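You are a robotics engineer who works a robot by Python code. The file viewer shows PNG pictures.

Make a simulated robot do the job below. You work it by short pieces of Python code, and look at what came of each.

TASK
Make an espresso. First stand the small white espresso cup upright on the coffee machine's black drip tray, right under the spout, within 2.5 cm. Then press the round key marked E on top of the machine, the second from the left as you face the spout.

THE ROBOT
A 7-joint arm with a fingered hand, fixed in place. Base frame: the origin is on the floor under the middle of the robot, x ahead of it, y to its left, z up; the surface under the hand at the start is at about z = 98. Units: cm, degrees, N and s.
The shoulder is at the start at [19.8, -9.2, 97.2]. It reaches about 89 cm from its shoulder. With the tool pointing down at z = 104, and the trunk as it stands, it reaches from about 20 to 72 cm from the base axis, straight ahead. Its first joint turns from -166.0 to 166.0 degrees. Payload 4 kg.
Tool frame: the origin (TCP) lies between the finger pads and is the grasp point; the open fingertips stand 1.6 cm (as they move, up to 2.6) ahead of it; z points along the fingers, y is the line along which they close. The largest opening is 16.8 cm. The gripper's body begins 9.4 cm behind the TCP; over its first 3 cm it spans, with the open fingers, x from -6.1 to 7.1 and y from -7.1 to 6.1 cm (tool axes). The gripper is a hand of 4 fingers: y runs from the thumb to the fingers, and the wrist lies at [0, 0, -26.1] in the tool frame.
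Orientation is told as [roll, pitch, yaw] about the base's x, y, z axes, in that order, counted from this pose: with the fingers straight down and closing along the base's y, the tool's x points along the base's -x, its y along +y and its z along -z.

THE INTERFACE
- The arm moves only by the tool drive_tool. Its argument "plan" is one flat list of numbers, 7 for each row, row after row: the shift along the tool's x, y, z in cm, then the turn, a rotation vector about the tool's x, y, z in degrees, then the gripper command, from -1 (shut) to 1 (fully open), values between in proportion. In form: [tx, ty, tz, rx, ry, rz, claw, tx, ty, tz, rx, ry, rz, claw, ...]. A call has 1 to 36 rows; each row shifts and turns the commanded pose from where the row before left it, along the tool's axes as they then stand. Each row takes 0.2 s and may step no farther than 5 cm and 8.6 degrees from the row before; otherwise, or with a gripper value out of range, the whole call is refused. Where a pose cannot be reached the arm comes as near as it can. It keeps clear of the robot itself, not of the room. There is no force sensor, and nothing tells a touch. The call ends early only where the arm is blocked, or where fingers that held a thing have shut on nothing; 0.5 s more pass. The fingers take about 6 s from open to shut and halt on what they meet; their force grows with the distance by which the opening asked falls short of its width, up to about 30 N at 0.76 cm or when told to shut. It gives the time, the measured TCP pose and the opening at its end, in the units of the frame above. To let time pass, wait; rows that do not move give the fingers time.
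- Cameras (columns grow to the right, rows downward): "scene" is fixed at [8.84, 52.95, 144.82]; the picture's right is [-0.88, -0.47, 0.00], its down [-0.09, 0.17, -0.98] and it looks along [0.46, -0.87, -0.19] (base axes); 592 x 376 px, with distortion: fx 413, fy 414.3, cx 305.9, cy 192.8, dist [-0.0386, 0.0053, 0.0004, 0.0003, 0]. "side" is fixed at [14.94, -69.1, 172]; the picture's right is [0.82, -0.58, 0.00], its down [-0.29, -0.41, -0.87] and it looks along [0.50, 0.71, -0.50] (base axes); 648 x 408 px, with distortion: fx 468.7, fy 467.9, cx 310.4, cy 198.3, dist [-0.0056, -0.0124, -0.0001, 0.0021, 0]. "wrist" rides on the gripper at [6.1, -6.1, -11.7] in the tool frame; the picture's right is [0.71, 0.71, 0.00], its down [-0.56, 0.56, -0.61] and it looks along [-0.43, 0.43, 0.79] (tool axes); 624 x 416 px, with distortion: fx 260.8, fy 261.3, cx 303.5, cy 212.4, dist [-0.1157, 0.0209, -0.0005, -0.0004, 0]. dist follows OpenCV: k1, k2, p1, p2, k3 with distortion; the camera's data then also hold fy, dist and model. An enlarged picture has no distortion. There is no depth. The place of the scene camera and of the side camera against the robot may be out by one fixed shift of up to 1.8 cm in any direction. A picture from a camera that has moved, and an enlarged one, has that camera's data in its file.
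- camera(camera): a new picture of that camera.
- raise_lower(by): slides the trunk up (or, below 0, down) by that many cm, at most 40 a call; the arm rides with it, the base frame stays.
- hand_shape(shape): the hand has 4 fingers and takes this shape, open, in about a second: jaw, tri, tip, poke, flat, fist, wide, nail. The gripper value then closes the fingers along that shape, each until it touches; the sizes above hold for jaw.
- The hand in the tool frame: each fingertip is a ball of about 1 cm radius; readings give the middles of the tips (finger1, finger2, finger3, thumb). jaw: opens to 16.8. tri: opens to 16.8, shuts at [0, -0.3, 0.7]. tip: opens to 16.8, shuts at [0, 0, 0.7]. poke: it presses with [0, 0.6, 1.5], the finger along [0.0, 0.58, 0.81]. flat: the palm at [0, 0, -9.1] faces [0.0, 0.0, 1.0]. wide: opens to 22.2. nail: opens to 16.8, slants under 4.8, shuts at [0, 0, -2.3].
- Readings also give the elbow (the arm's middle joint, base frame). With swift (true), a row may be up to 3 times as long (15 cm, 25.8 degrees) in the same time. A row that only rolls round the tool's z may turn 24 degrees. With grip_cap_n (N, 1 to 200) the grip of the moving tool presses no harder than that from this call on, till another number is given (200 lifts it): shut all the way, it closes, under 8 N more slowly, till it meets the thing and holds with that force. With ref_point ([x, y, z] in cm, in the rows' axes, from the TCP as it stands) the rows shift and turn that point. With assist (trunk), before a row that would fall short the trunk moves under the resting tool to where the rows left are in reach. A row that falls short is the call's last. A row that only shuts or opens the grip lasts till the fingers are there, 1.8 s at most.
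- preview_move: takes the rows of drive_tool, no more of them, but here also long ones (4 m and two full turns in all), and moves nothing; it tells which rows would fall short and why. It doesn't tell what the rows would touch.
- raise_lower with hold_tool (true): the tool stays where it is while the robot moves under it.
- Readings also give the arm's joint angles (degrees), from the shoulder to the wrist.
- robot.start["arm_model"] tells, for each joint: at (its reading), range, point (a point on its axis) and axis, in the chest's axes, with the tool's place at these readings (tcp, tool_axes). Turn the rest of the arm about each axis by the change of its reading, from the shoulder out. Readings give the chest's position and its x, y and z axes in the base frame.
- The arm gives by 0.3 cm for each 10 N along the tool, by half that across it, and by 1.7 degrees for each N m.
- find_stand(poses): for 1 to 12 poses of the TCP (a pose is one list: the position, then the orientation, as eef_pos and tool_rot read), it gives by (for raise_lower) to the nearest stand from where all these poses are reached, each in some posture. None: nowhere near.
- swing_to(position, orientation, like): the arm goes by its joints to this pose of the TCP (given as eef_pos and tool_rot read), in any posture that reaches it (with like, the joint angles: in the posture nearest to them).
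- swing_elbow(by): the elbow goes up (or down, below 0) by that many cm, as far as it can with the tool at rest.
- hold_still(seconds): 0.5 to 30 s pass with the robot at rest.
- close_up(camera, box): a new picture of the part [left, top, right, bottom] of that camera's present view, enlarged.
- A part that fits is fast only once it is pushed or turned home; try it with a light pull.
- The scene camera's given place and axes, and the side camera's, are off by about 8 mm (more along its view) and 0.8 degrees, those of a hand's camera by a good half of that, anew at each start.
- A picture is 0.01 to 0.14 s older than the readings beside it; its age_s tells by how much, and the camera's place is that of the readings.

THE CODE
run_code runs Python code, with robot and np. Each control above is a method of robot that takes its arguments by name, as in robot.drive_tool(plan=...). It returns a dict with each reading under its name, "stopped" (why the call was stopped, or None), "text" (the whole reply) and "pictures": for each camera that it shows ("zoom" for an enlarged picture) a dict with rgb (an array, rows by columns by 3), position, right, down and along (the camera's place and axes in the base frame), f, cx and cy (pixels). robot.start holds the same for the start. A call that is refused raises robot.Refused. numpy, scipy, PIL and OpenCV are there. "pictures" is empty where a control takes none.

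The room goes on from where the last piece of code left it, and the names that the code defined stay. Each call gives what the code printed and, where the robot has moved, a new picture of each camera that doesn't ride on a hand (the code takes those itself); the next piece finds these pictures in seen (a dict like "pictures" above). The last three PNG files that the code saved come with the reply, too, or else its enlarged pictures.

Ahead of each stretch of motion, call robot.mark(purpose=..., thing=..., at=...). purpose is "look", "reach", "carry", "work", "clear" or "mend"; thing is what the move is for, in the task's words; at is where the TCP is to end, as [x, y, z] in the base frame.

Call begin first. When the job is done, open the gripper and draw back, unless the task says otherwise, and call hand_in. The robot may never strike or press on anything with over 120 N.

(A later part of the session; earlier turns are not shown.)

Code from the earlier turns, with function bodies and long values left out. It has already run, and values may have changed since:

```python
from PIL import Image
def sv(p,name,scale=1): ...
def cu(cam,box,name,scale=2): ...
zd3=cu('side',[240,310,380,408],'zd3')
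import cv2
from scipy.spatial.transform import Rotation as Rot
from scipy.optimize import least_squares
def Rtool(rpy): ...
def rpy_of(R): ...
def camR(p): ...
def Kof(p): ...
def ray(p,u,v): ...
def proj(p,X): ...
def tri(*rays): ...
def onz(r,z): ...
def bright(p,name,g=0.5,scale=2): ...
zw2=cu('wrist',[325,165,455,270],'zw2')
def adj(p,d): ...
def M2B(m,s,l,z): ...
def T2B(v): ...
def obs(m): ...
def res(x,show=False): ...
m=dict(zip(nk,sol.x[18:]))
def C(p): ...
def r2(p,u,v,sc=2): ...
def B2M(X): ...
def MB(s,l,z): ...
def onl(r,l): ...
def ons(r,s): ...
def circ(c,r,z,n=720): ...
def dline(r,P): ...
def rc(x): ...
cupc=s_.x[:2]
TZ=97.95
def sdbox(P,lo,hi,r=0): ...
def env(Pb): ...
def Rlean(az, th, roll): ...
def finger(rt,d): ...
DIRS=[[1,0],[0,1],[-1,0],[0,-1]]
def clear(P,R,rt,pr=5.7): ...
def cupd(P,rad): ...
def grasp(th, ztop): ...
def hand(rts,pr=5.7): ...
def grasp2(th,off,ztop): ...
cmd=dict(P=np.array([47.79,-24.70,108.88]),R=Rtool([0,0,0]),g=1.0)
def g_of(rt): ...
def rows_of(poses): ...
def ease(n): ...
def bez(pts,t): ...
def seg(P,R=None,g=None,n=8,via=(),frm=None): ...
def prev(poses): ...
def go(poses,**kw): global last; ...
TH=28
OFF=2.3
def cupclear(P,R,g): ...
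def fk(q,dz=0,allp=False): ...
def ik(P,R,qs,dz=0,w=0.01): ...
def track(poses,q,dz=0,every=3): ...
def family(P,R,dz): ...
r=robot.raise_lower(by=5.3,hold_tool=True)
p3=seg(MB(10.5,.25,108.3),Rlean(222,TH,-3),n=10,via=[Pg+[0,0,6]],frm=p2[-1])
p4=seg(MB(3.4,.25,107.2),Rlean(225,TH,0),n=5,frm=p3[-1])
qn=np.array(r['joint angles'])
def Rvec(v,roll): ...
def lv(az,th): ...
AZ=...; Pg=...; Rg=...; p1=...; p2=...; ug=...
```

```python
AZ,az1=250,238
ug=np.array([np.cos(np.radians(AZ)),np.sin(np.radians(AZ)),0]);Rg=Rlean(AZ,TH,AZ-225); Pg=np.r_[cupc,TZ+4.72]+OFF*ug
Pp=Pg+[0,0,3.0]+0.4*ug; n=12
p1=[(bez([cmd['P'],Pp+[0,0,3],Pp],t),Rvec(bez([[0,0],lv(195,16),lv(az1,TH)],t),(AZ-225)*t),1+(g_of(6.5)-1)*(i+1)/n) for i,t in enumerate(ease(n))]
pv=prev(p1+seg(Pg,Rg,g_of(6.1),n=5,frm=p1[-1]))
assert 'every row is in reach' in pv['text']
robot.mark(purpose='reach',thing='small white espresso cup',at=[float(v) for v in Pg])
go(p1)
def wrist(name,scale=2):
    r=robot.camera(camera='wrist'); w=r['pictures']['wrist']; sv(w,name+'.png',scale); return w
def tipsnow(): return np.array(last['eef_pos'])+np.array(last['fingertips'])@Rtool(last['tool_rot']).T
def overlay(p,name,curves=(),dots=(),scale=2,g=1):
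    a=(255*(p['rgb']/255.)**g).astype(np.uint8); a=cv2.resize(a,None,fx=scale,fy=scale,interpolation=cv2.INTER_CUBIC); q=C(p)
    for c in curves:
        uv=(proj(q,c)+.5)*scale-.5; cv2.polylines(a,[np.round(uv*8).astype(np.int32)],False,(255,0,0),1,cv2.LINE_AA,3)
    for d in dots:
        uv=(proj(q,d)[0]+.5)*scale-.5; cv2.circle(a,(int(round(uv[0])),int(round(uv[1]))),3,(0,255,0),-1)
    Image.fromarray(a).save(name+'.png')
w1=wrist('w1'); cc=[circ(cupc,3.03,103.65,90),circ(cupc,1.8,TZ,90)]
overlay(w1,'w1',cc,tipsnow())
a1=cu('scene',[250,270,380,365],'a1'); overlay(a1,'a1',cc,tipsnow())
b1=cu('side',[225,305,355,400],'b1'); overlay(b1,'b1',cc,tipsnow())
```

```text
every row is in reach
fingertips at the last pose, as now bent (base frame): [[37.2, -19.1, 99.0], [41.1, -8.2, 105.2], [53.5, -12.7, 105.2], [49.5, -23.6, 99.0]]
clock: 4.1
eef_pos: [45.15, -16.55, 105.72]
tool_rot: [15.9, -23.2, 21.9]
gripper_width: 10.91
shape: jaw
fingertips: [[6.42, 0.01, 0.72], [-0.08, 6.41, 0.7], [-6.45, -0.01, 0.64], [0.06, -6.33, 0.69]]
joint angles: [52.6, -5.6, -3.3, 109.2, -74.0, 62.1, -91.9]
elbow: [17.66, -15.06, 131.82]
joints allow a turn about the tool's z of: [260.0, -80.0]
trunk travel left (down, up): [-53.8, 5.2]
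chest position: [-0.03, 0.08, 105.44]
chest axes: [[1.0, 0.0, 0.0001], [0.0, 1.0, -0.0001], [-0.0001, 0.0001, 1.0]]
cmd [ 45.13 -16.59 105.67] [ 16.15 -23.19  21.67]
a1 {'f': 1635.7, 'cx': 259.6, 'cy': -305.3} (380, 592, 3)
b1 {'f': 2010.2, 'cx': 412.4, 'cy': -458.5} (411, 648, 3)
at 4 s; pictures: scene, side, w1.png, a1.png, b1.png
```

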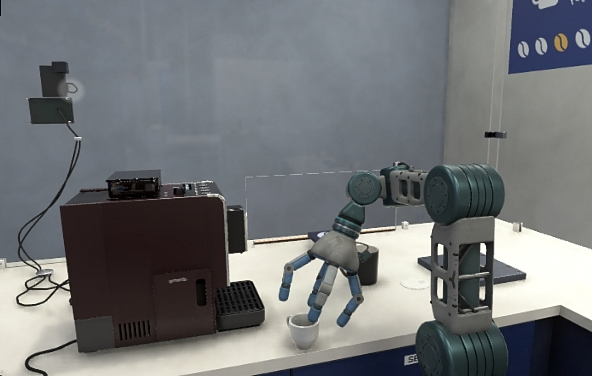

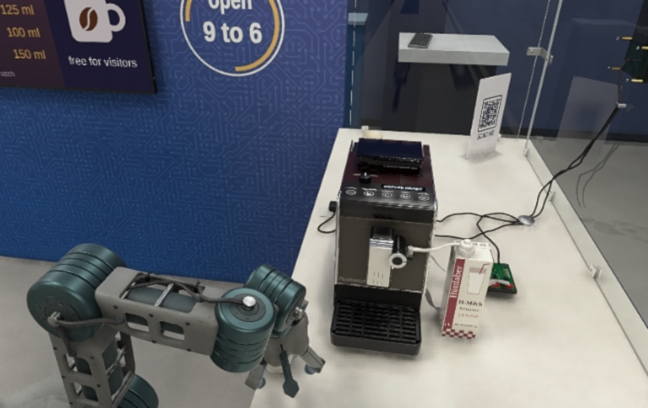

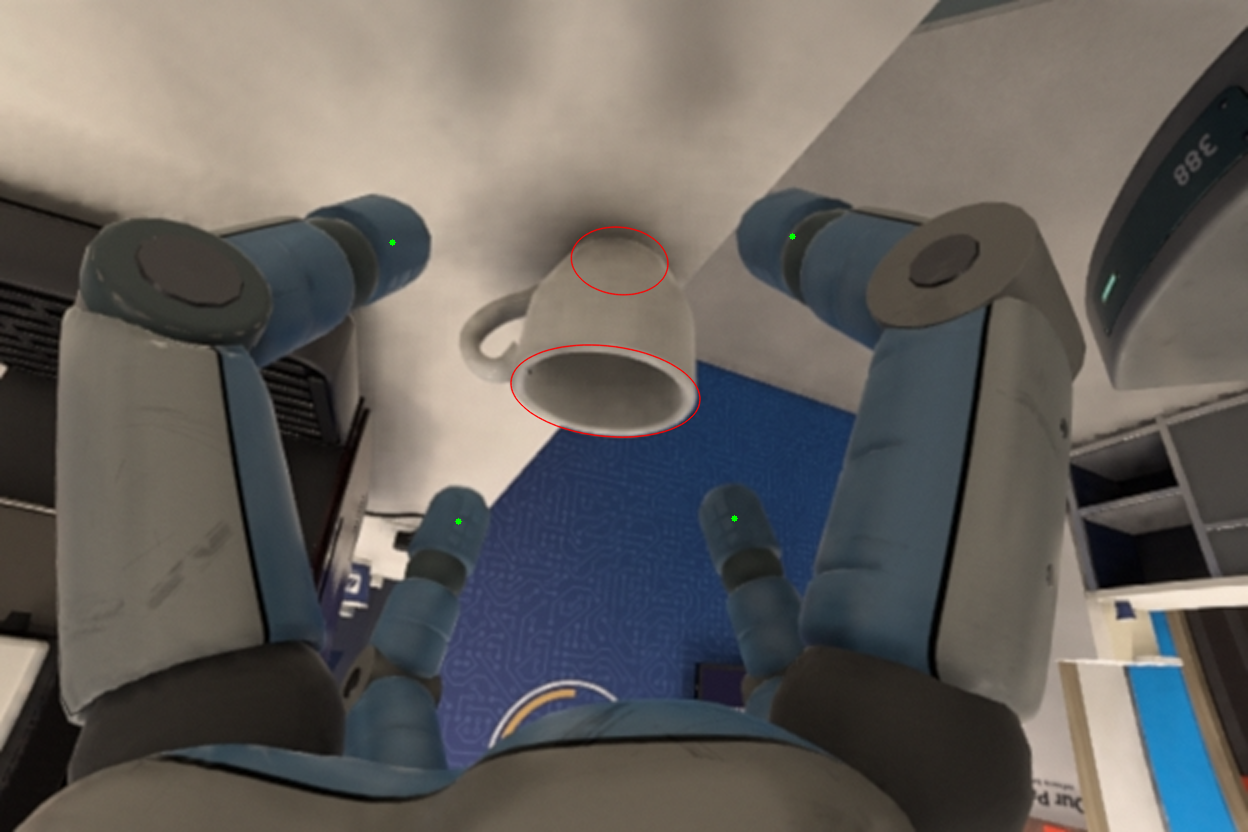

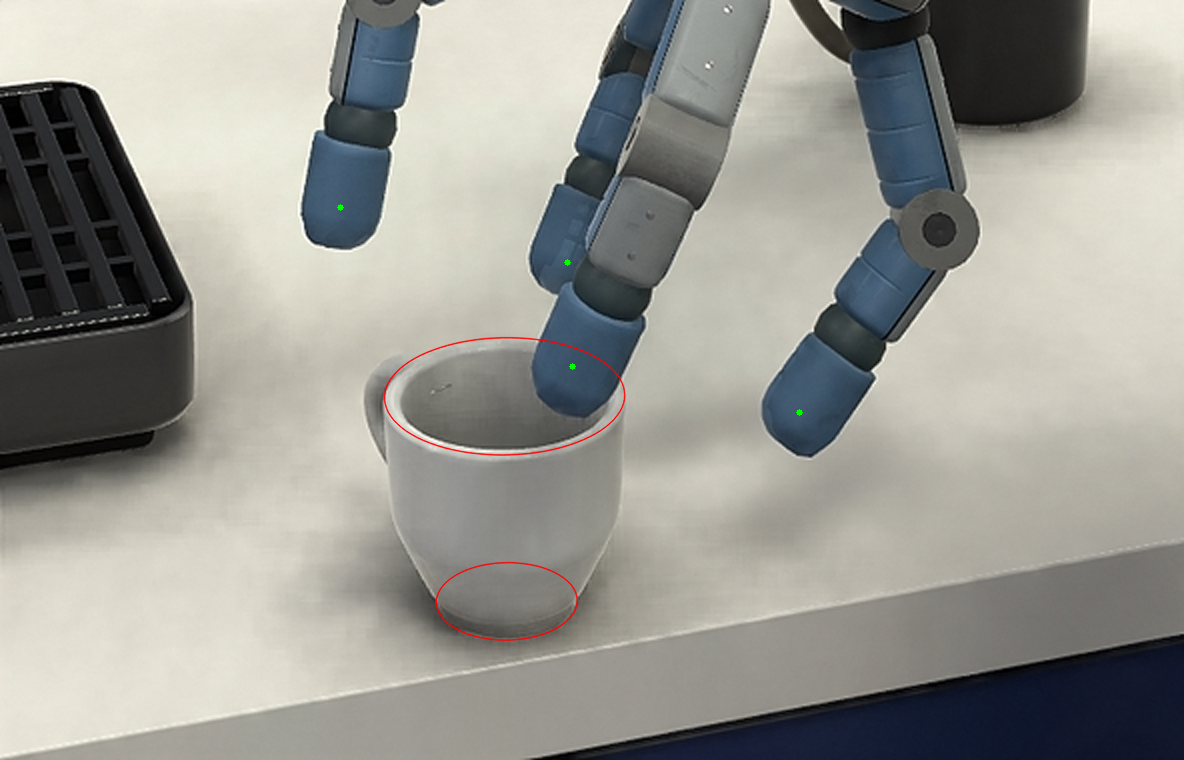

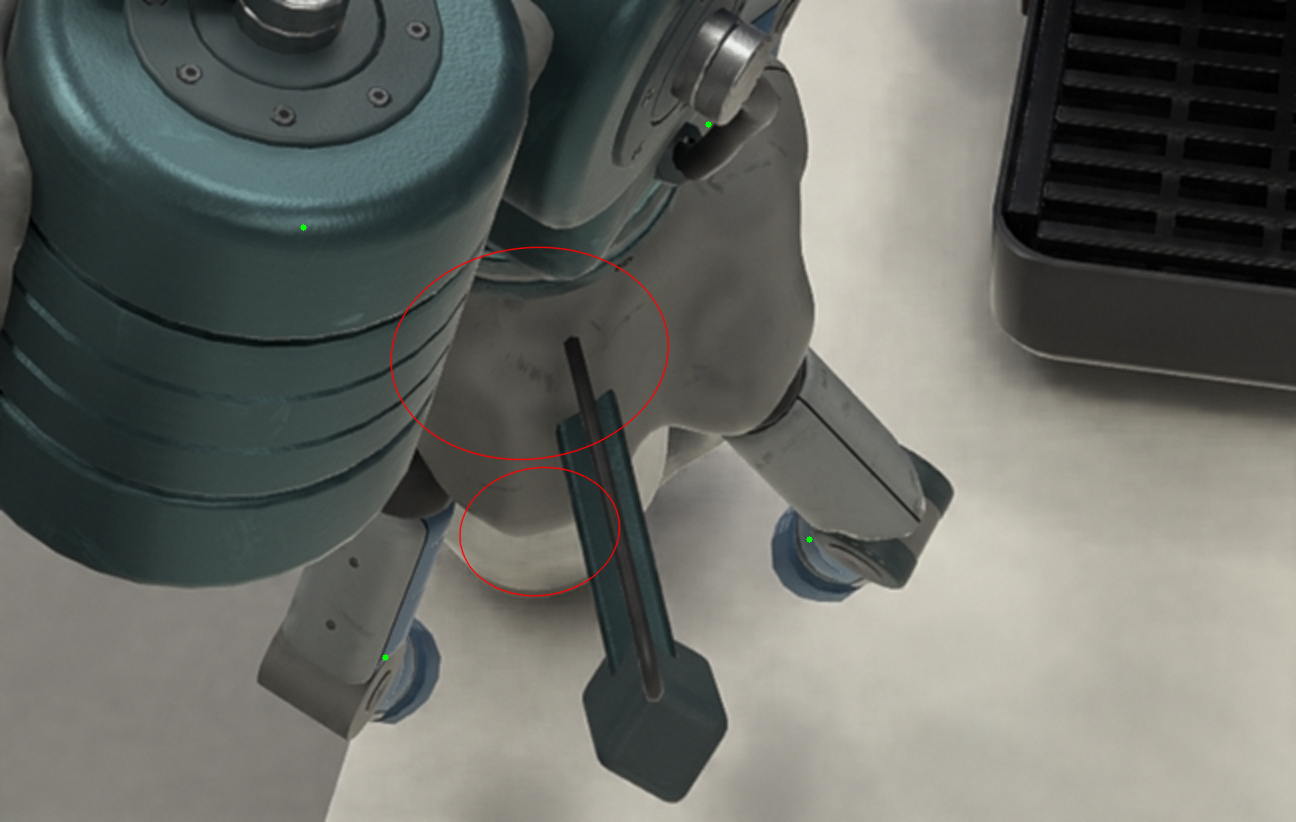

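```python
def finger(rt,d,zt=0.7):
    d=np.array(d+[0.]); b=np.array([4.55,-9.75]); L1,L2=5.73,5.87
    t=np.array([rt,zt]); L=np.linalg.norm(t-b); u=(t-b)/L; a=(L1*L1-L2*L2+L*L)/(2*L); k=b+a*u+np.sqrt(max(L1*L1-a*a,0))*np.array([u[1],-u[0]])
    pts=[b+(k-b)*x for x in np.linspace(0,.9,12)]+[k]+[k+(t-k)*x for x in np.linspace(.1,1,24)]
    rad=[1.15]*12+[1.45]+[1.0]*24
    return np.array([d*p[0]+[0,0,p[1]] for p in pts]),np.array(rad)
print(finger(6.42,DIRS[0])[0][12], (proj(C(a1),np.array(last['eef_pos'])+Rtool(last['tool_rot'])@(finger(6.42,DIRS[0])[0][12]+[0,1.02,0]))*2))
for th in (26,28,30):
  for off in (.3,1.2,1.7,2.2):
    x,info=grasp2(th,off,5.05); 
    R=Rlean(0,th,135); low=(np.array([off,0,x[0]])+R@finger(x[1]+.7,DIRS[0])[0][-1])
    print('th',th,'off',off,x,info,'prelow',low)
    az=225; R=Rlean(az,th,0); P=MB(.8+.4+off,.25,102.4+x[0])
    print('      ',clear(P+[0,0,.5],R,[x[2],x[1],x[1],x[2]]),clear(P,R,x[1]+.8)['f'])
b2=cu('side',[335,220,435,300],'b2'); bright(b2,'b2.png',.6)
```

```text
[ 7.77  0.   -5.01] [[939.85 231.29]]
th 26 off 0.3 [4.37 4.21 4.03] (np.float64(5.0), np.float64(2.7), array([-2.68, -2.98,  5.05]), array([ 2.56, -2.85,  2.5 ])) prelow [ 3.11 -3.47  2.22]
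       {'f': ('froth', 0.04), 'palm': ('spout', -1.13), 'cam': ('spout', 11.07)} ('body', 0.17)
th 26 off 1.2 [4.2  4.78 3.35] (np.float64(5.0), np.float64(2.7), array([-2.15, -3.38,  5.05]), array([ 3.02, -2.37,  2.53])) prelow [ 4.38 -3.88  1.87]
       {'f': ('froth', 0.63), 'palm': ('spout', -0.73), 'cam': ('spout', 11.97)} ('spout', 0.69)
th 26 off 1.7 [4.11 5.05 2.91] (np.float64(5.0), np.float64(2.7), array([-1.82, -3.57,  5.05]), array([ 3.24, -2.06,  2.58])) prelow [ 5.05 -4.07  1.7 ]
       {'f': ('spout', 0.89), 'palm': ('spout', -0.23), 'cam': ('spout', 12.47)} ('spout', 0.93)
th 26 off 2.2 [4.04 5.28 2.44] (np.float64(5.0), np.float64(2.83), array([-1.46, -3.73,  5.05]), array([ 3.45, -1.73,  2.66])) prelow [ 5.69 -4.23  1.56]
       {'f': ('spout', 1.13), 'palm': ('spout', 0.27), 'cam': ('spout', 12.97)} ('spout', 1.18)
th 28 off 0.3 [4.26 4.23 4.02] (np.float64(5.0), np.float64(2.64), array([-2.67, -2.99,  5.05]), array([ 2.48, -2.84,  2.31])) prelow [ 3.05 -3.48  2.01]
       {'f': ('froth', 0.31), 'palm': ('spout', -0.75), 'cam': ('spout', 11.31)} ('body', 0.22)
th 28 off 1.2 [4.07 4.8  3.34] (np.float64(5.0), np.float64(2.7), array([-2.13, -3.4 ,  5.05]), array([ 2.96, -2.36,  2.35])) prelow [ 4.31 -3.89  1.63]
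       {'f': ('spout', 0.79), 'palm': ('spout', -0.35), 'cam': ('spout', 12.21)} ('body', 0.78)
th 28 off 1.7 [3.99 5.07 2.92] (np.float64(5.0), np.float64(2.7), array([-1.79, -3.58,  5.05]), array([ 3.19, -2.06,  2.4 ])) prelow [ 4.97 -4.08  1.45]
       {'f': ('spout', 1.02), 'palm': ('spout', 0.15), 'cam': ('spout', 12.71)} ('spout', 1.08)
th 28 off 2.2 [3.91 5.29 2.46] (np.float64(5.0), np.float64(2.7), array([-1.43, -3.74,  5.05]), array([ 3.41, -1.74,  2.48])) prelow [ 5.61 -4.24  1.3 ]
       {'f': ('spout', 1.26), 'palm': ('spout', 0.65), 'cam': ('spout', 13.22)} ('spout', 1.33)
th 30 off 0.3 [4.15 4.25 4.  ] (np.float64(5.0), np.float64(2.45), array([-2.65, -3.  ,  5.05]), array([ 2.4 , -2.83,  2.13])) prelow [ 2.98 -3.5   1.8 ]
       {'f': ('spout', 0.51), 'palm': ('spout', -0.84), 'cam': ('spout', 11.55)} ('body', 0.28)
th 30 off 1.2 [3.95 4.82 3.32] (np.float64(5.0), np.float64(2.51), array([-2.1 , -3.41,  5.05]), array([ 2.89, -2.35,  2.17])) prelow [ 4.23 -3.91  1.39]
       {'f': ('spout', 0.92), 'palm': ('spout', 0.03), 'cam': ('spout', 12.46)} ('tray', 0.62)
th 30 off 1.7 [3.86 5.09 2.9 ] (np.float64(5.0), np.float64(2.57), array([-1.77, -3.6 ,  5.05]), array([ 3.13, -2.05,  2.22])) prelow [ 4.89 -4.09  1.21]
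       {'f': ('spout', 1.15), 'palm': ('spout', 0.53), 'cam': ('spout', 12.96)} ('tray', 0.94)
th 30 off 2.2 [3.78 5.31 2.45] (np.float64(5.0), np.float64(2.64), array([-1.4 , -3.75,  5.05]), array([ 3.35, -1.73,  2.31])) prelow [ 5.53 -4.25  1.05]
       {'f': ('spout', 1.39), 'palm': ('spout', 1.03), 'cam': ('table', 13.04)} ('tray', 1.41)
b2 {'f': 2399.6, 'cx': -57.5, 'cy': -111.2} (411, 648, 3)
at 4 s; pictures: b2.png
```

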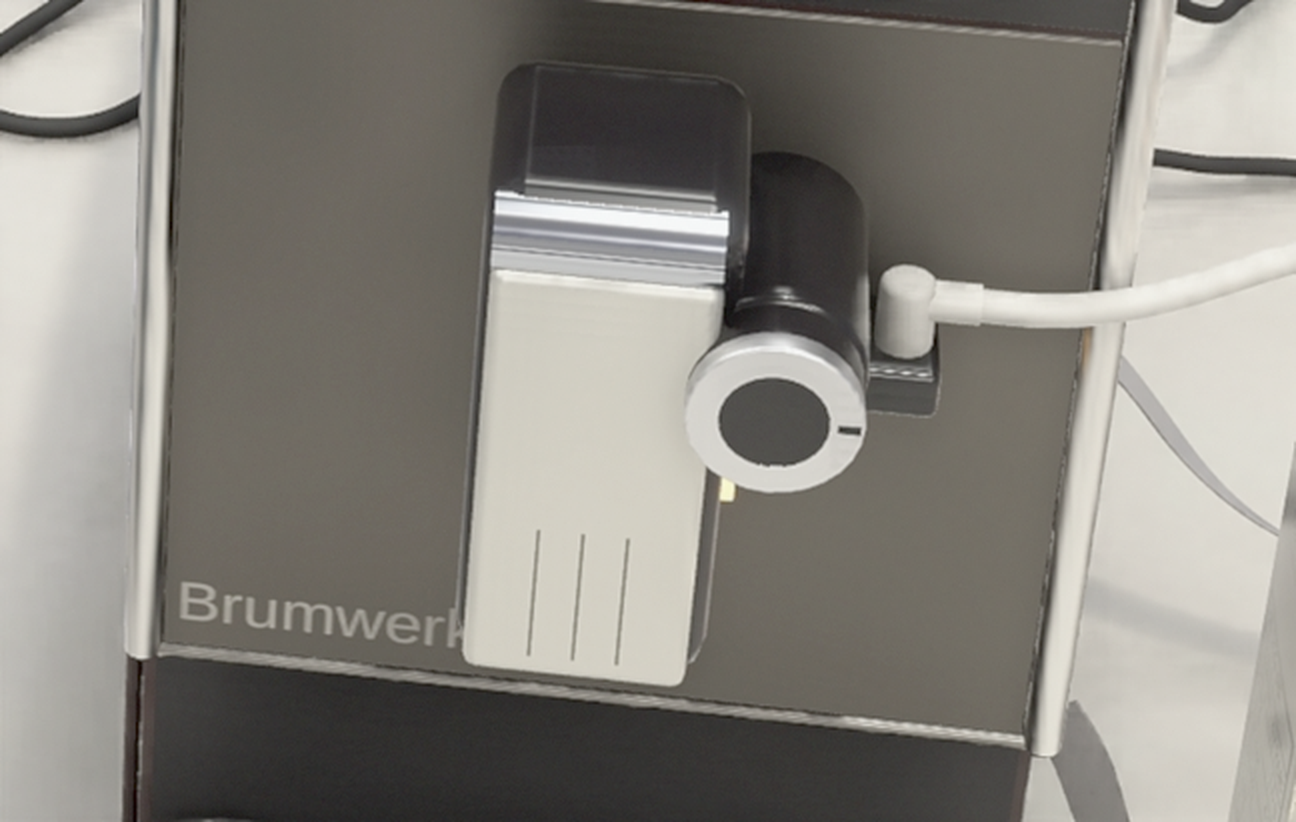

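```python
h,e=tri(r2(zs3,418,200),r2(zw2,325,572),r2(zd3,540,295),r2(w1,495,371)); print('handle top',h,e,np.degrees(np.arctan2(*(h[:2]-cupc)[::-1])))
AZ,TH,OFF=255,29,2.0
ug=np.array([np.cos(np.radians(AZ)),np.sin(np.radians(AZ)),0]);Rg=Rlean(AZ,TH,AZ-225); Pg=np.r_[cupc,TZ+3.92]+OFF*ug
p2=seg(Pg,Rg,g_of(5.85),n=7)
p2=[(p,r_,g_of(rt)) for (p,r_,g),rt in zip(p2,[6.5,6.3,6.1,5.85,5.85,5.85,5.85])]
prev(p2); track(p2,np.array(last['joint angles']),.25,1); print([float(cupclear(*p)) for p in p2]); print(clear(Pg,Rg,5.85))
```

```text
handle top [ 49.78 -15.49 102.84] [0.09, 0.2, 0.11, 0.26] -21.094095455749507
every row is in reach
fingertips at the last pose, as now bent (base frame): [[40.2, -18.3, 99.1], [42.3, -10.7, 103.5], [51.0, -13.0, 103.5], [48.9, -20.7, 99.1]]
1 [ 53.  -6.  -2. 110. -74.  62. -93.] 0.0
2 [ 52.  -6.  -1. 110. -73.  62. -94.] 0.0
3 [ 52.  -6.   0. 109. -73.  62. -95.] 0.0
4 [ 52.  -6.   2. 109. -72.  63. -96.] 0.0
5 [ 51.  -6.   4. 109. -72.  63. -97.] 0.0
6 [ 51.  -6.   5. 109. -71.  63. -98.] 0.0
7 [ 51.  -7.   6. 109. -71.  63. -99.] 0.0
[2.35, 1.86, 1.31, 0.75, 0.58, 0.51, 0.56]
{'f': ('table', 0.3), 'palm': ('table', 9.22), 'cam': ('table', 8.48)}
at 4 s; pictures: scene, side
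```

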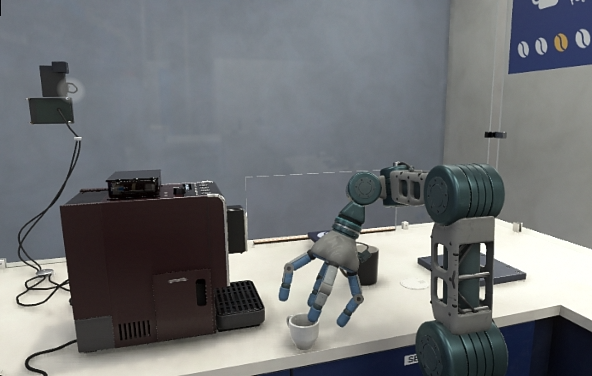

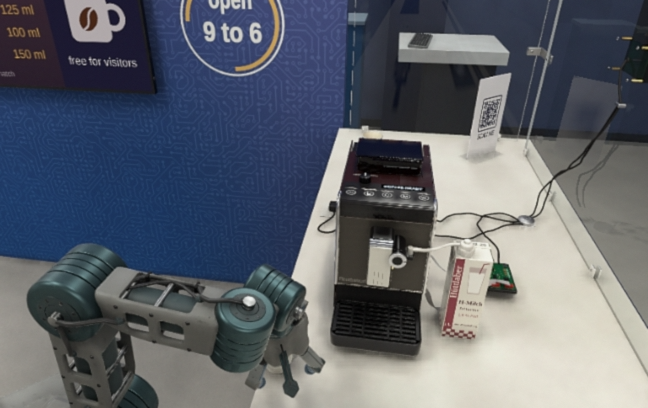

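```python
robot.mark(purpose='reach',thing='small white espresso cup',at=[float(v) for v in Pg])
go(p2)
w2=wrist('w2'); overlay(w2,'w2',cc,tipsnow())
a2=cu('scene',[250,280,370,370],'a2'); overlay(a2,'a2',cc,tipsnow())
```

```text
clock: 5.7
eef_pos: [45.45, -16.07, 101.88]
tool_rot: [21.3, -20.0, 26.0]
gripper_width: 9.62
shape: jaw
fingertips: [[5.86, -0.01, 0.63], [0.02, 5.75, 0.63], [-5.75, 0.03, 0.59], [-0.07, -5.83, 0.57]]
joint angles: [50.9, -6.5, 5.7, 108.4, -71.3, 63.5, -98.3]
elbow: [21.02, -17.08, 131.11]
joints allow a turn about the tool's z of: [270.0, -80.0]
trunk travel left (down, up): [-53.8, 5.2]
chest position: [-0.01, 0.07, 105.44]
chest axes: [[1.0, 0.0, -0.0001], [0.0, 1.0, 0.0001], [0.0001, -0.0001, 1.0]]
cmd [ 45.54 -15.98 101.87] [ 21.4  -20.05  26.17]
a2 {'f': 1725.0, 'cx': 278.8, 'cy': -363.7} (380, 592, 3)
at 6 s; pictures: scene, side, w2.png, a2.png
```

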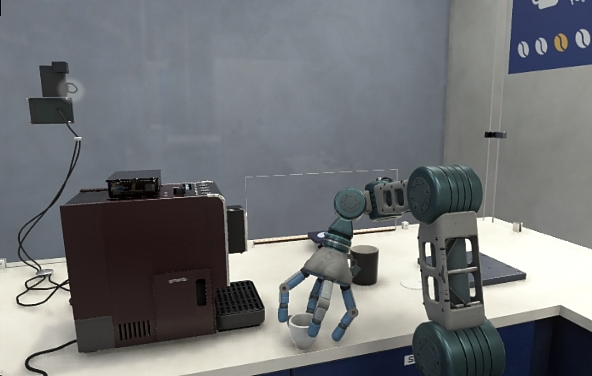

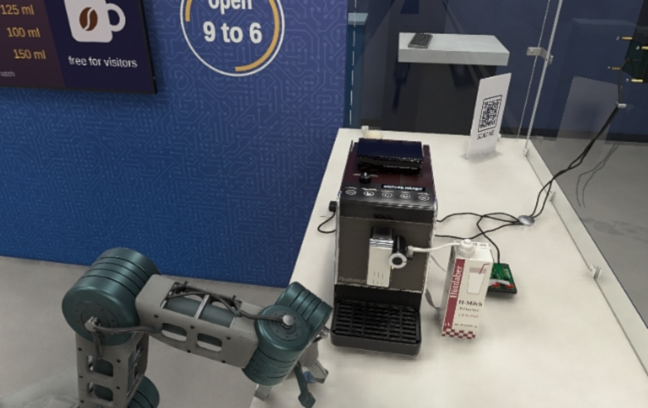

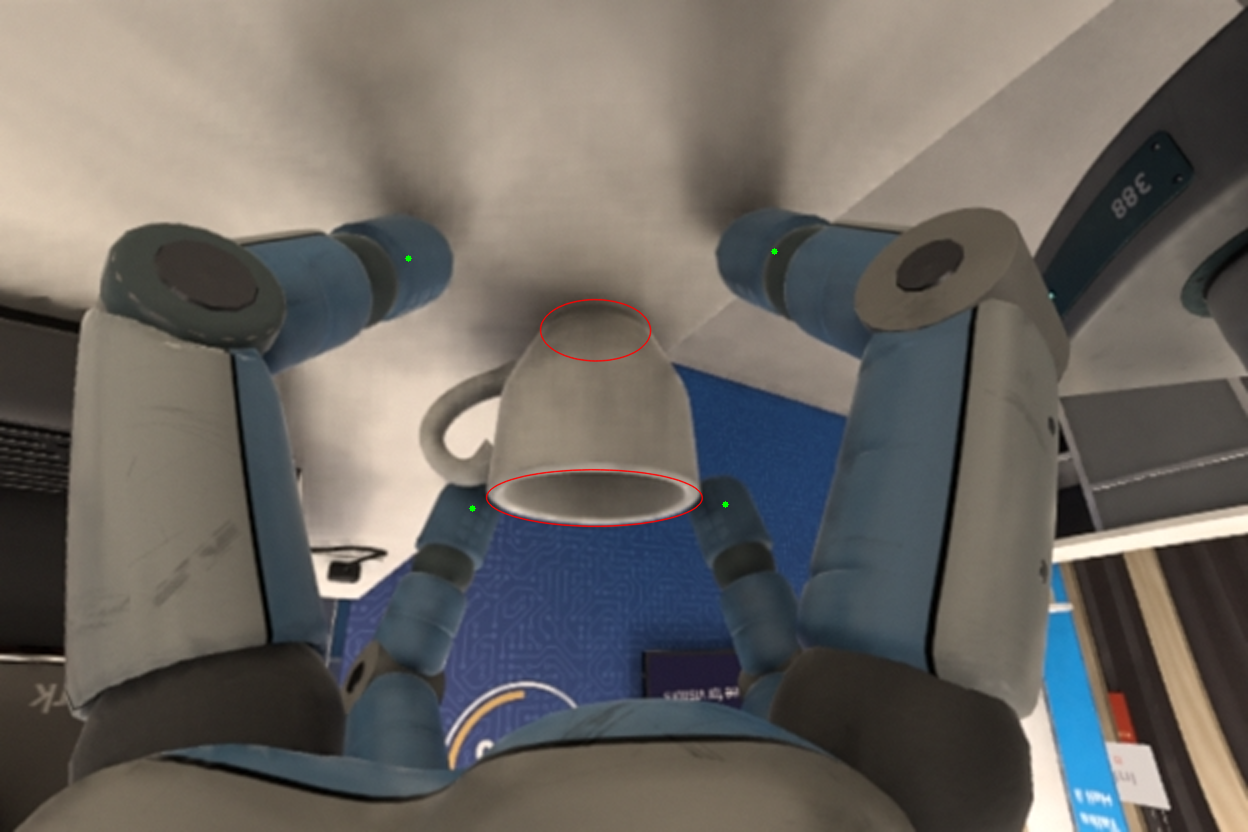

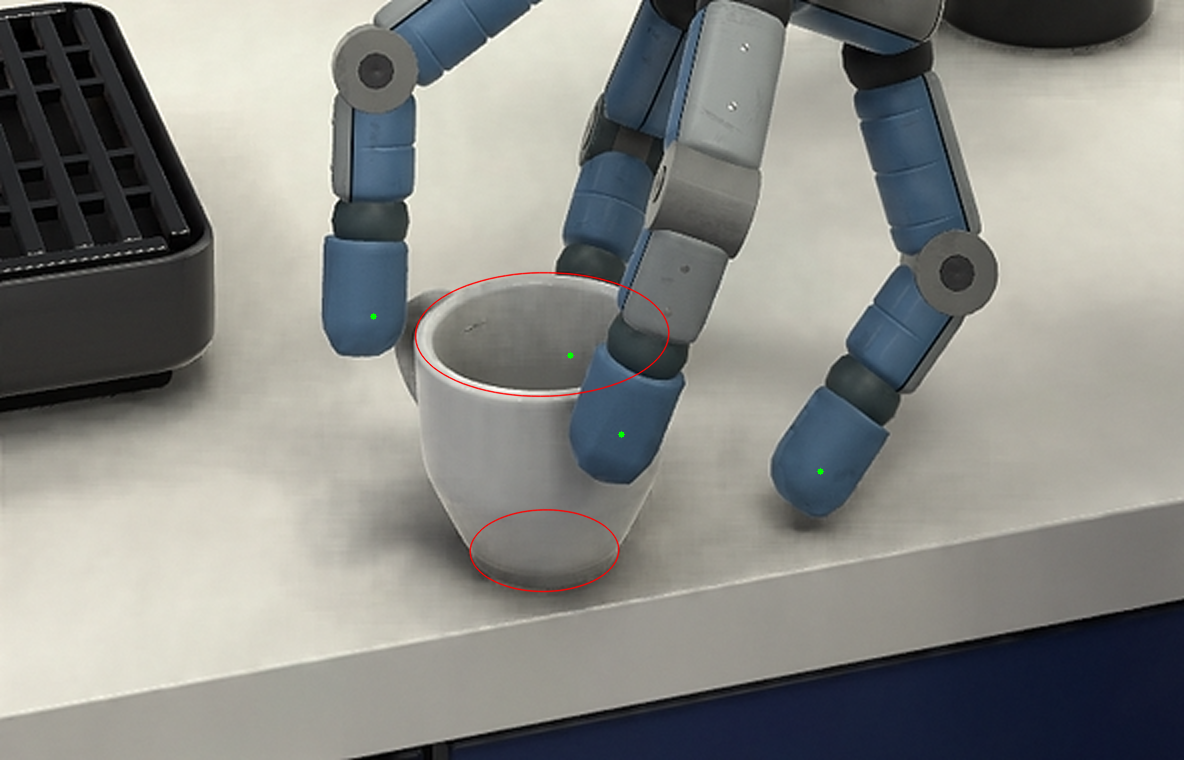

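```python
go([(cmd['P'],cmd['R'],-1.0)]*2,grip_cap_n=7)
w3=wrist('w3'); overlay(w3,'w3',cc,tipsnow())
a3=cu('scene',[250,280,370,370],'a3'); overlay(a3,'a3',cc,tipsnow())
t=tipsnow()-np.r_[cupc,TZ]; print(t,np.hypot(t[:,0],t[:,1]))
```

```text
clock: 8.9
eef_pos: [45.44, -16.05, 101.88]
tool_rot: [21.2, -20.0, 26.1]
gripper_width: 4.81
shape: jaw
fingertips: [[2.15, 0.04, 0.55], [0.03, 4.98, 0.72], [-4.98, 0.08, 0.73], [-0.02, -2.21, 0.53]]
joint angles: [50.9, -6.5, 5.6, 108.5, -71.2, 63.5, -98.3]
elbow: [21.05, -17.22, 130.81]
joints allow a turn about the tool's z of: [270.0, -80.0]
trunk travel left (down, up): [-53.8, 5.2]
chest position: [-0.02, 0.07, 105.44]
chest axes: [[1.0, 0.0, 0.0], [0.0, 1.0, 0.0001], [0.0, -0.0001, 1.0]]
cmd [ 45.54 -15.98 101.87] [ 21.4  -20.05  26.17]
a3 {'f': 1725.0, 'cx': 278.8, 'cy': -363.7} (380, 592, 3)
[[-2.38 -2.6   2.73]
 [-3.14  2.22  4.98]
 [ 3.64  0.46  5.02]
 [ 0.62 -3.47  2.72]] [3.52 3.85 3.67 3.53]
at 9 s; pictures: scene, side, w3.png, a3.png
```

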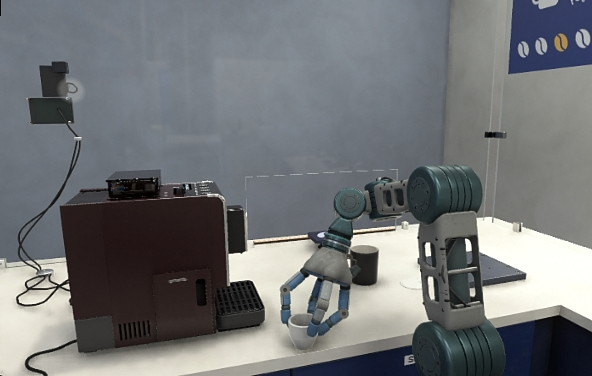

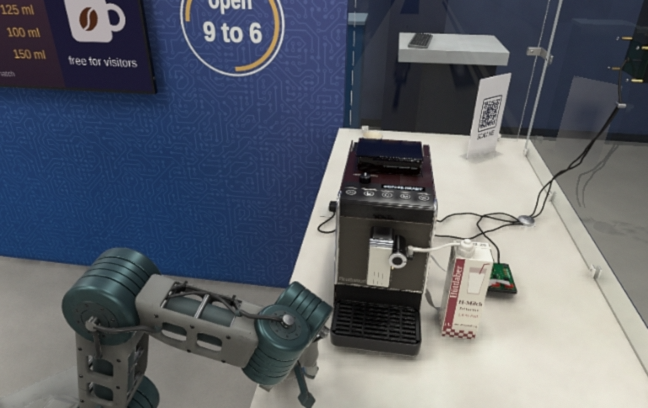

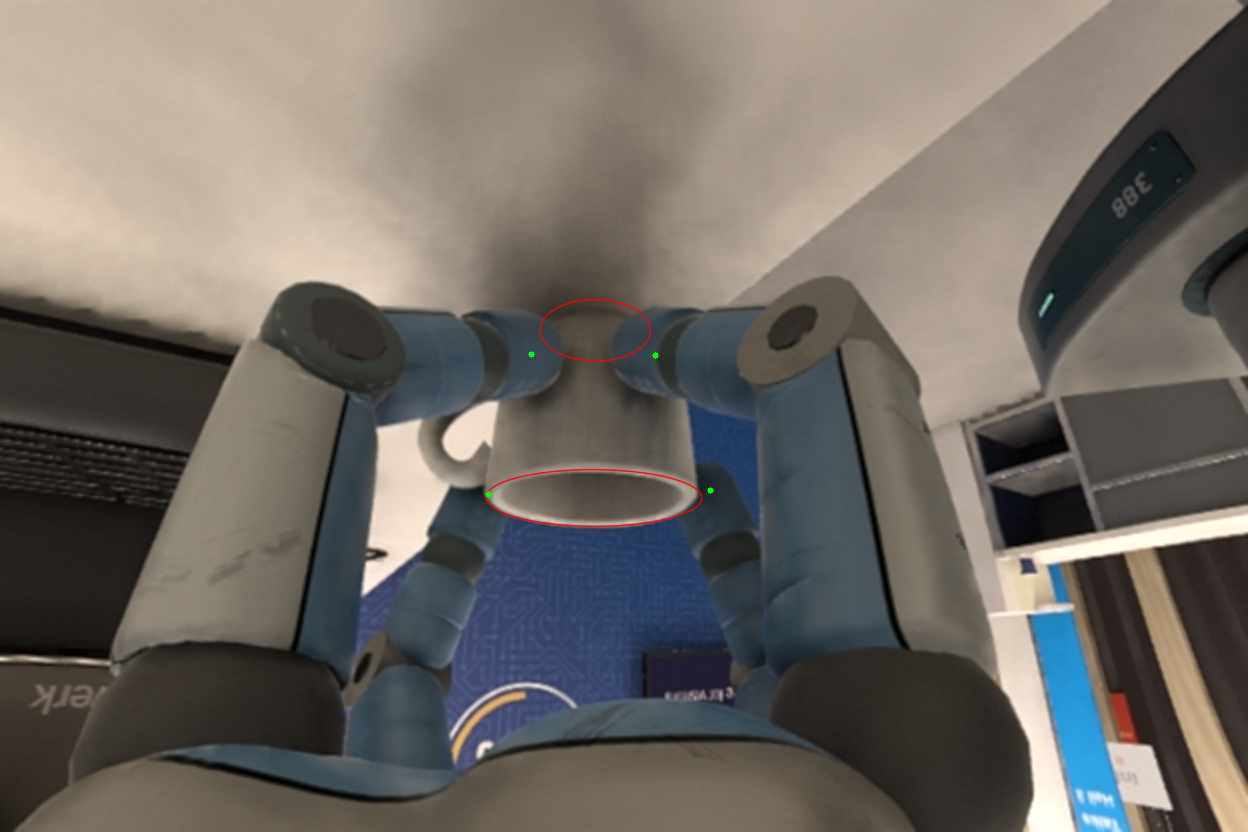

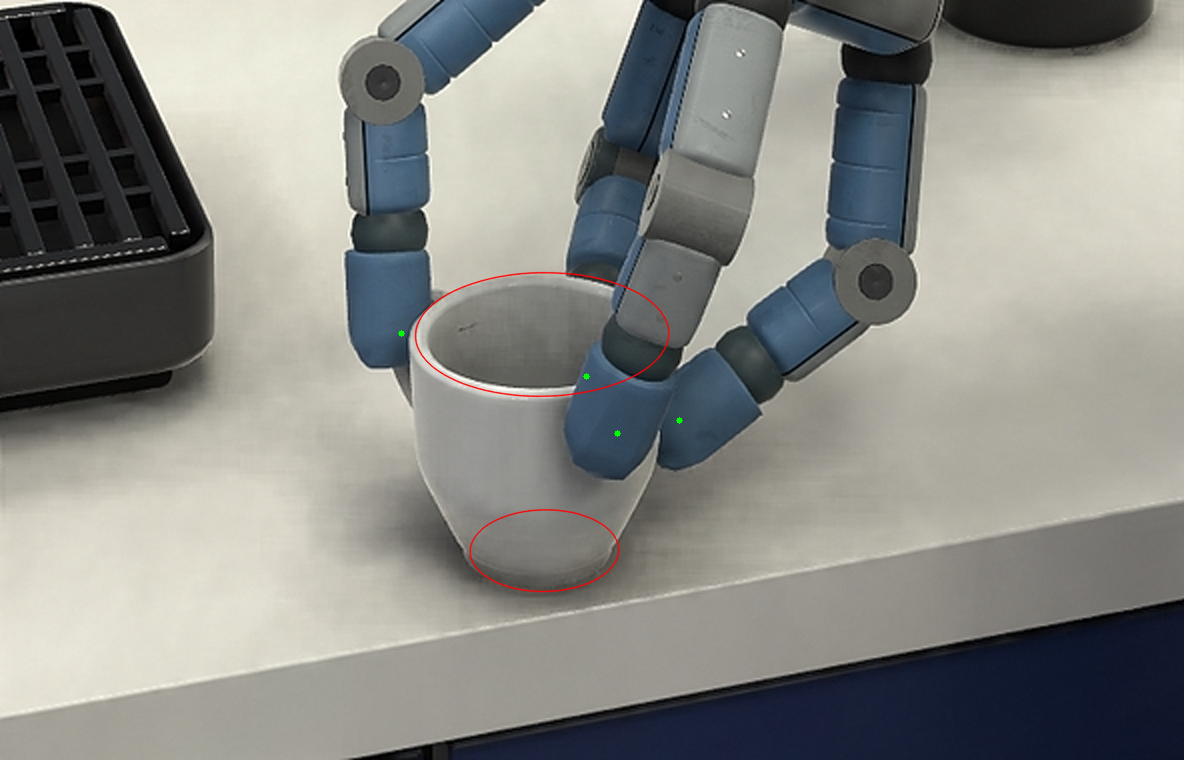

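```python
Pplace=MB(1.15+2.1,.25,102.4+3.92)
robot.mark(purpose='carry',thing='small white espresso cup',at=[float(v) for v in Pplace])
last=robot.raise_lower(by=5.1); print(last['text'])
dzz=last['chest position'][2]-105.44; cmd['P']=cmd['P']+[0,0,dzz]; print(cmd['P'])
Rgm=Rtool([21.2,-20.0,26.1]); Pgm=np.array([45.44,-16.05,101.88])
cc_t=[(c+[.08,.07,0]-Pgm)@Rgm for c in cc]
def ccnow(): return [c@Rtool(last['tool_rot']).T+last['eef_pos'] for c in cc_t]
w4=wrist('w4'); overlay(w4,'w4',ccnow(),tipsnow())
a4=cu('scene',[250,255,370,345],'a4'); overlay(a4,'a4',ccnow(),tipsnow())
Rp=Rlean(225,TH,0)
p3=seg(MB(11.5,.25,107.15),Rlean(223,TH,-2),n=12,via=[MB(13,5,107.2)]); p4=seg(Pplace+[0,0,.5],Rp,n=9,frm=p3[-1])
prev(p3+p4); track(p3+p4,np.array(last['joint angles']),5.35)
for p in (p3+p4)[::2]: print(B2M(p[0]),clear(p[0],p[1],[2.2,5,5,2.2]))
```

```text
clock: 10.1
eef_pos: [45.54, -16.09, 107.05]
tool_rot: [21.3, -20.0, 25.9]
gripper_width: 4.77
shape: jaw
fingertips: [[2.15, 0.04, 0.55], [0.04, 4.9, 0.57], [-4.98, 0.08, 0.73], [-0.02, -2.21, 0.53]]
joint angles: [50.7, -6.2, 5.6, 108.5, -71.3, 63.6, -98.4]
elbow: [20.96, -17.27, 136.34]
trunk travel left (down, up): [-58.9, 0.1]
chest position: [-0.02, -0.02, 110.5]
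chest axes: [[1.0, 0.0, -0.0001], [0.0, 1.0, 0.0001], [0.0001, -0.0001, 1.0]]
[ 45.54 -15.98 106.93]
a4 {'f': 1733.1, 'cx': 278.7, 'cy': -260.6} (380, 592, 3)
every row is in reach
fingertips at the last pose, as now bent (base frame): [[61.9, -21.4, 105.6], [63.7, -16.9, 108.1], [68.7, -21.8, 108.0], [64.1, -23.6, 105.7]]
3 [ 50.  -4.  12. 100. -72.  63. -93.] 0.0
6 [ 49.  -1.  20.  88. -73.  61. -84.] 0.01
9 [ 48.   0.  25.  81. -70.  59. -76.] 0.0
12 [ 47.   1.  25.  79. -66.  58. -74.] 0.0
15 [ 45.  -0.  26.  78. -64.  57. -73.] 0.0
18 [ 42.  -1.  28.  76. -63.  57. -71.] 0.0
21 [ 40.  -2.  29.  74. -62.  57. -69.] 0.0
[ 12.24  16.15 106.95] {'f': ('table', 6.64), 'palm': ('spout', 12.77), 'cam': ('table', 13.56)}
[ 12.4   12.83 107.02] {'f': ('tray', 5.9), 'palm': ('spout', 11.43), 'cam': ('table', 13.63)}
[ 12.46   8.8  107.09] {'f': ('spout', 5.65), 'palm': ('spout', 10.34), 'cam': ('table', 13.7)}
[ 12.32   5.09 107.14] {'f': ('spout', 5.64), 'palm': ('spout', 9.76), 'cam': ('table', 13.75)}
[ 11.98   2.31 107.16] {'f': ('spout', 5.92), 'palm': ('froth', 9.37), 'cam': ('table', 13.76)}
[ 11.62   0.66 107.15] {'f': ('tray', 5.85), 'palm': ('froth', 8.81), 'cam': ('table', 13.76)}
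[ 11.     0.25 107.13] {'f': ('tray', 5.49), 'palm': ('froth', 8.15), 'cam': ('table', 13.74)}
[  9.15   0.25 107.06] {'f': ('spout', 4.21), 'palm': ('froth', 6.36), 'cam': ('table', 13.66)}
[  6.77   0.25 106.96] {'f': ('spout', 2.48), 'palm': ('froth', 4.09), 'cam': ('table', 13.57)}
[  4.57   0.25 106.87] {'f': ('spout', 1.63), 'palm': ('spout', 2.01), 'cam': ('table', 13.48)}
[  3.25   0.25 106.82] {'f': ('spout', 1.23), 'palm': ('spout', 0.69), 'cam': ('spout', 13.19)}
at 10 s; pictures: scene, side, w4.png, a4.png
```

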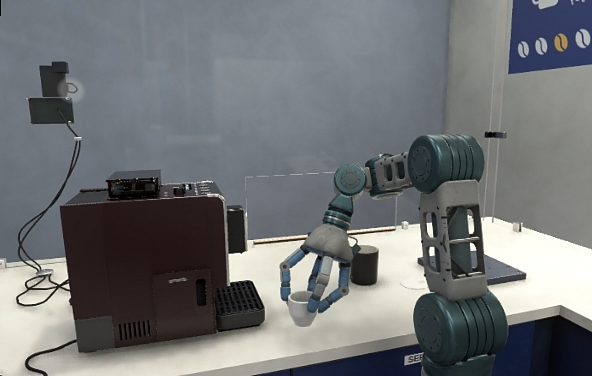

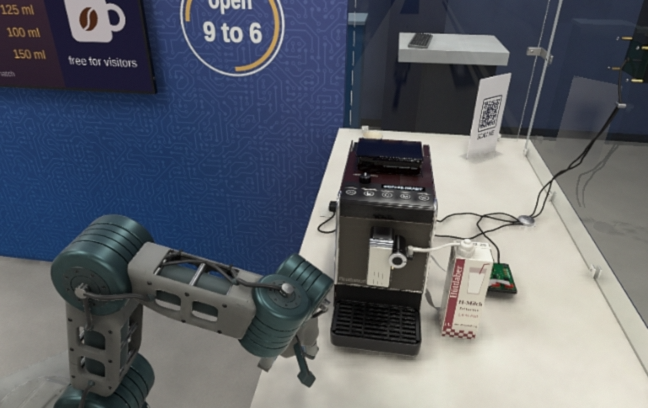

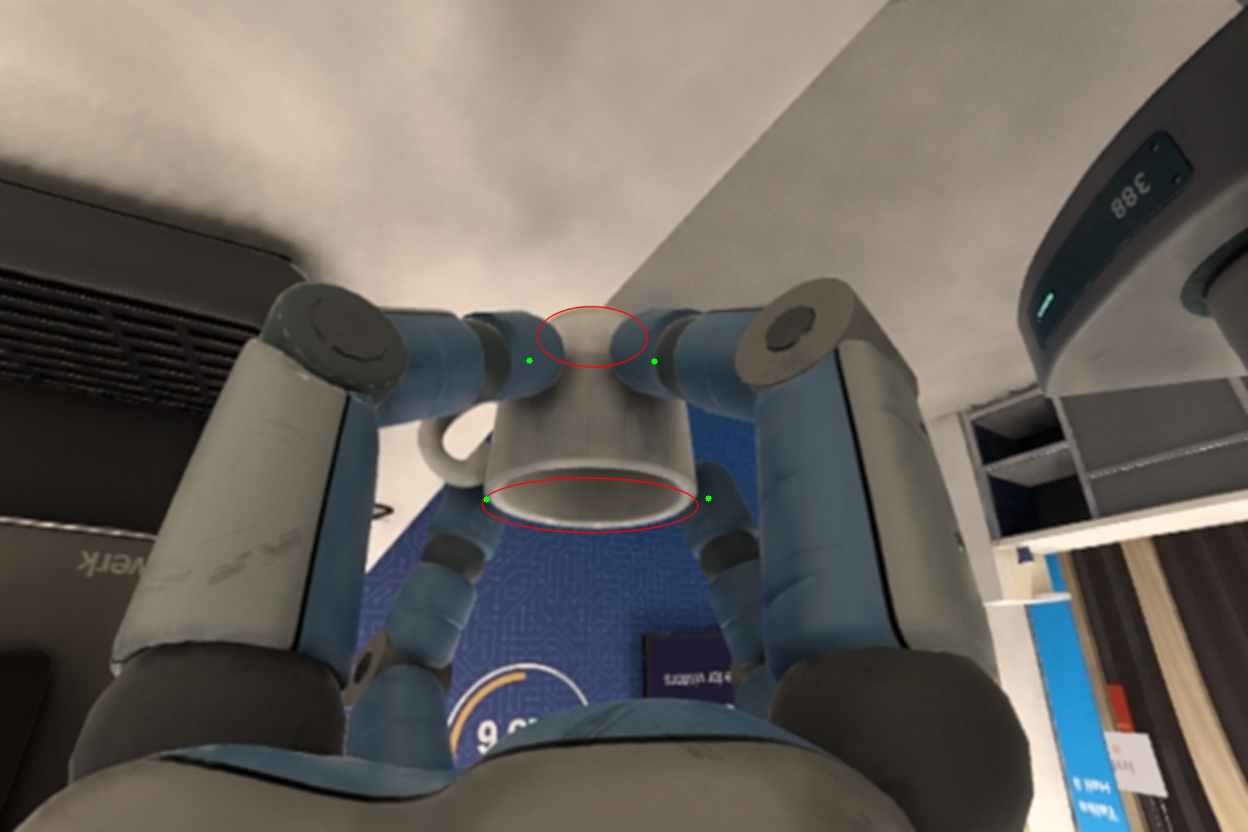

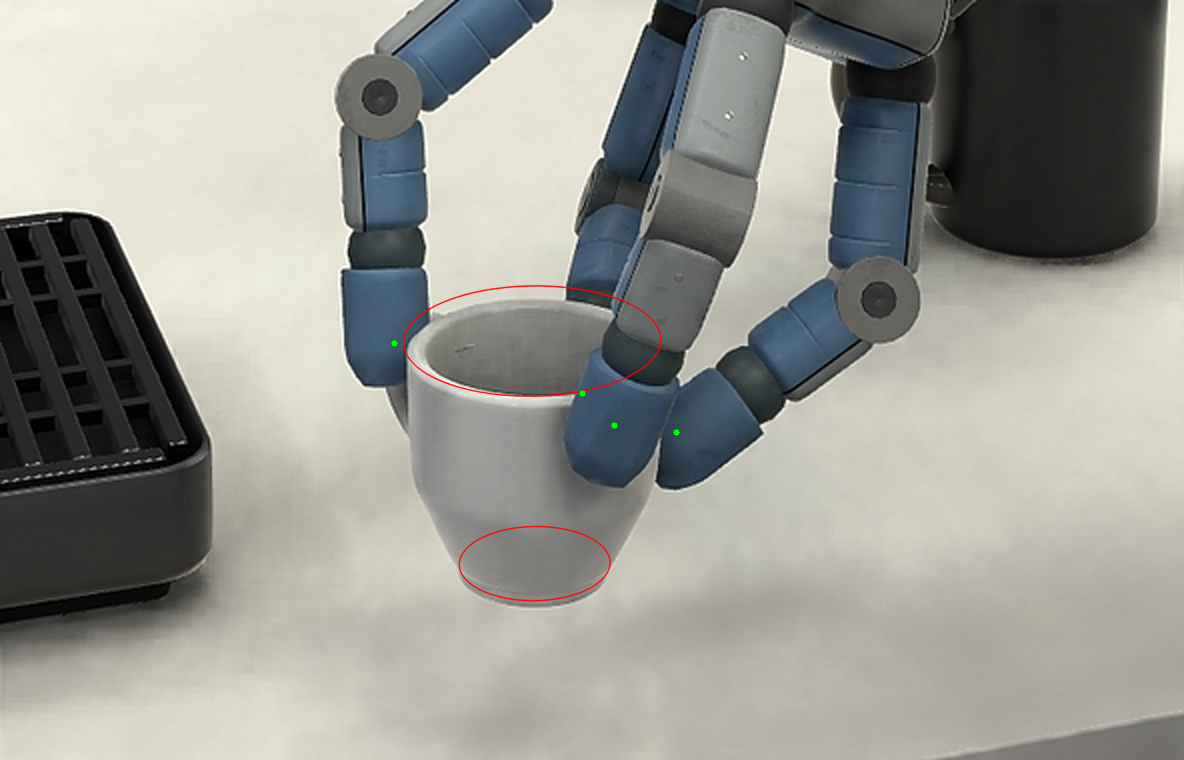

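```python
p3=seg(MB(10.5,.25,107.3),Rlean(224,TH,-1),n=11,via=[MB(13,3,107.3)])
pv=prev(p3); assert 'every row is in reach' in pv['text']
go(p3)
noz=[MB(.85,.25,112.75),MB(.85,.25,102.4),MB(2,2.3,113.69),MB(2,-1.72,113.69),MB(m['tf'],m['tl'],m['tz']),MB(m['tf'],-m['tl'],m['tz'])]
w5=wrist('w5'); overlay(w5,'w5',ccnow(),list(tipsnow())+noz,g=.7)
a5=cu('scene',[195,215,335,330],'a5'); overlay(a5,'a5',ccnow(),list(tipsnow())+noz)
z5=cu('wrist',[220,260,380,370],'z5'); overlay(z5,'z5',[],noz,g=.55)
```

```text
every row is in reach
fingertips at the last pose, as now bent (base frame): [[56.8, -26.5, 106.1], [58.6, -22.0, 108.5], [63.6, -27.0, 108.5], [58.9, -28.7, 106.2]]
clock: 12.8
eef_pos: [58.69, -26.71, 107.27]
tool_rot: [21.1, -20.2, -4.9]
gripper_width: 4.62
shape: jaw
fingertips: [[2.15, 0.04, 0.55], [0.04, 4.9, 0.57], [-4.98, 0.08, 0.73], [0.0, -2.2, 0.63]]
joint angles: [45.4, 1.3, 26.1, 77.8, -66.7, 58.1, -72.5]
elbow: [27.96, -22.64, 132.43]
joints allow a turn about the tool's z of: [240.0, -100.0]
trunk travel left (down, up): [-58.9, 0.1]
chest position: [-0.04, 0.0, 110.5]
chest axes: [[1.0, 0.0, 0.0001], [0.0, 1.0, -0.0001], [-0.0001, 0.0001, 1.0]]
cmd [ 58.65 -26.79 107.3 ] [ 21.4  -20.05  -4.83]
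a5 {'f': 1357.3, 'cx': 431.4, 'cy': -72.9} (380, 592, 3)
z5 {'f': 909.0, 'cx': 324.7, 'cy': -166.4} (414, 624, 3)
at 13 s; pictures: scene, side, w5.png, a5.png, z5.png
```

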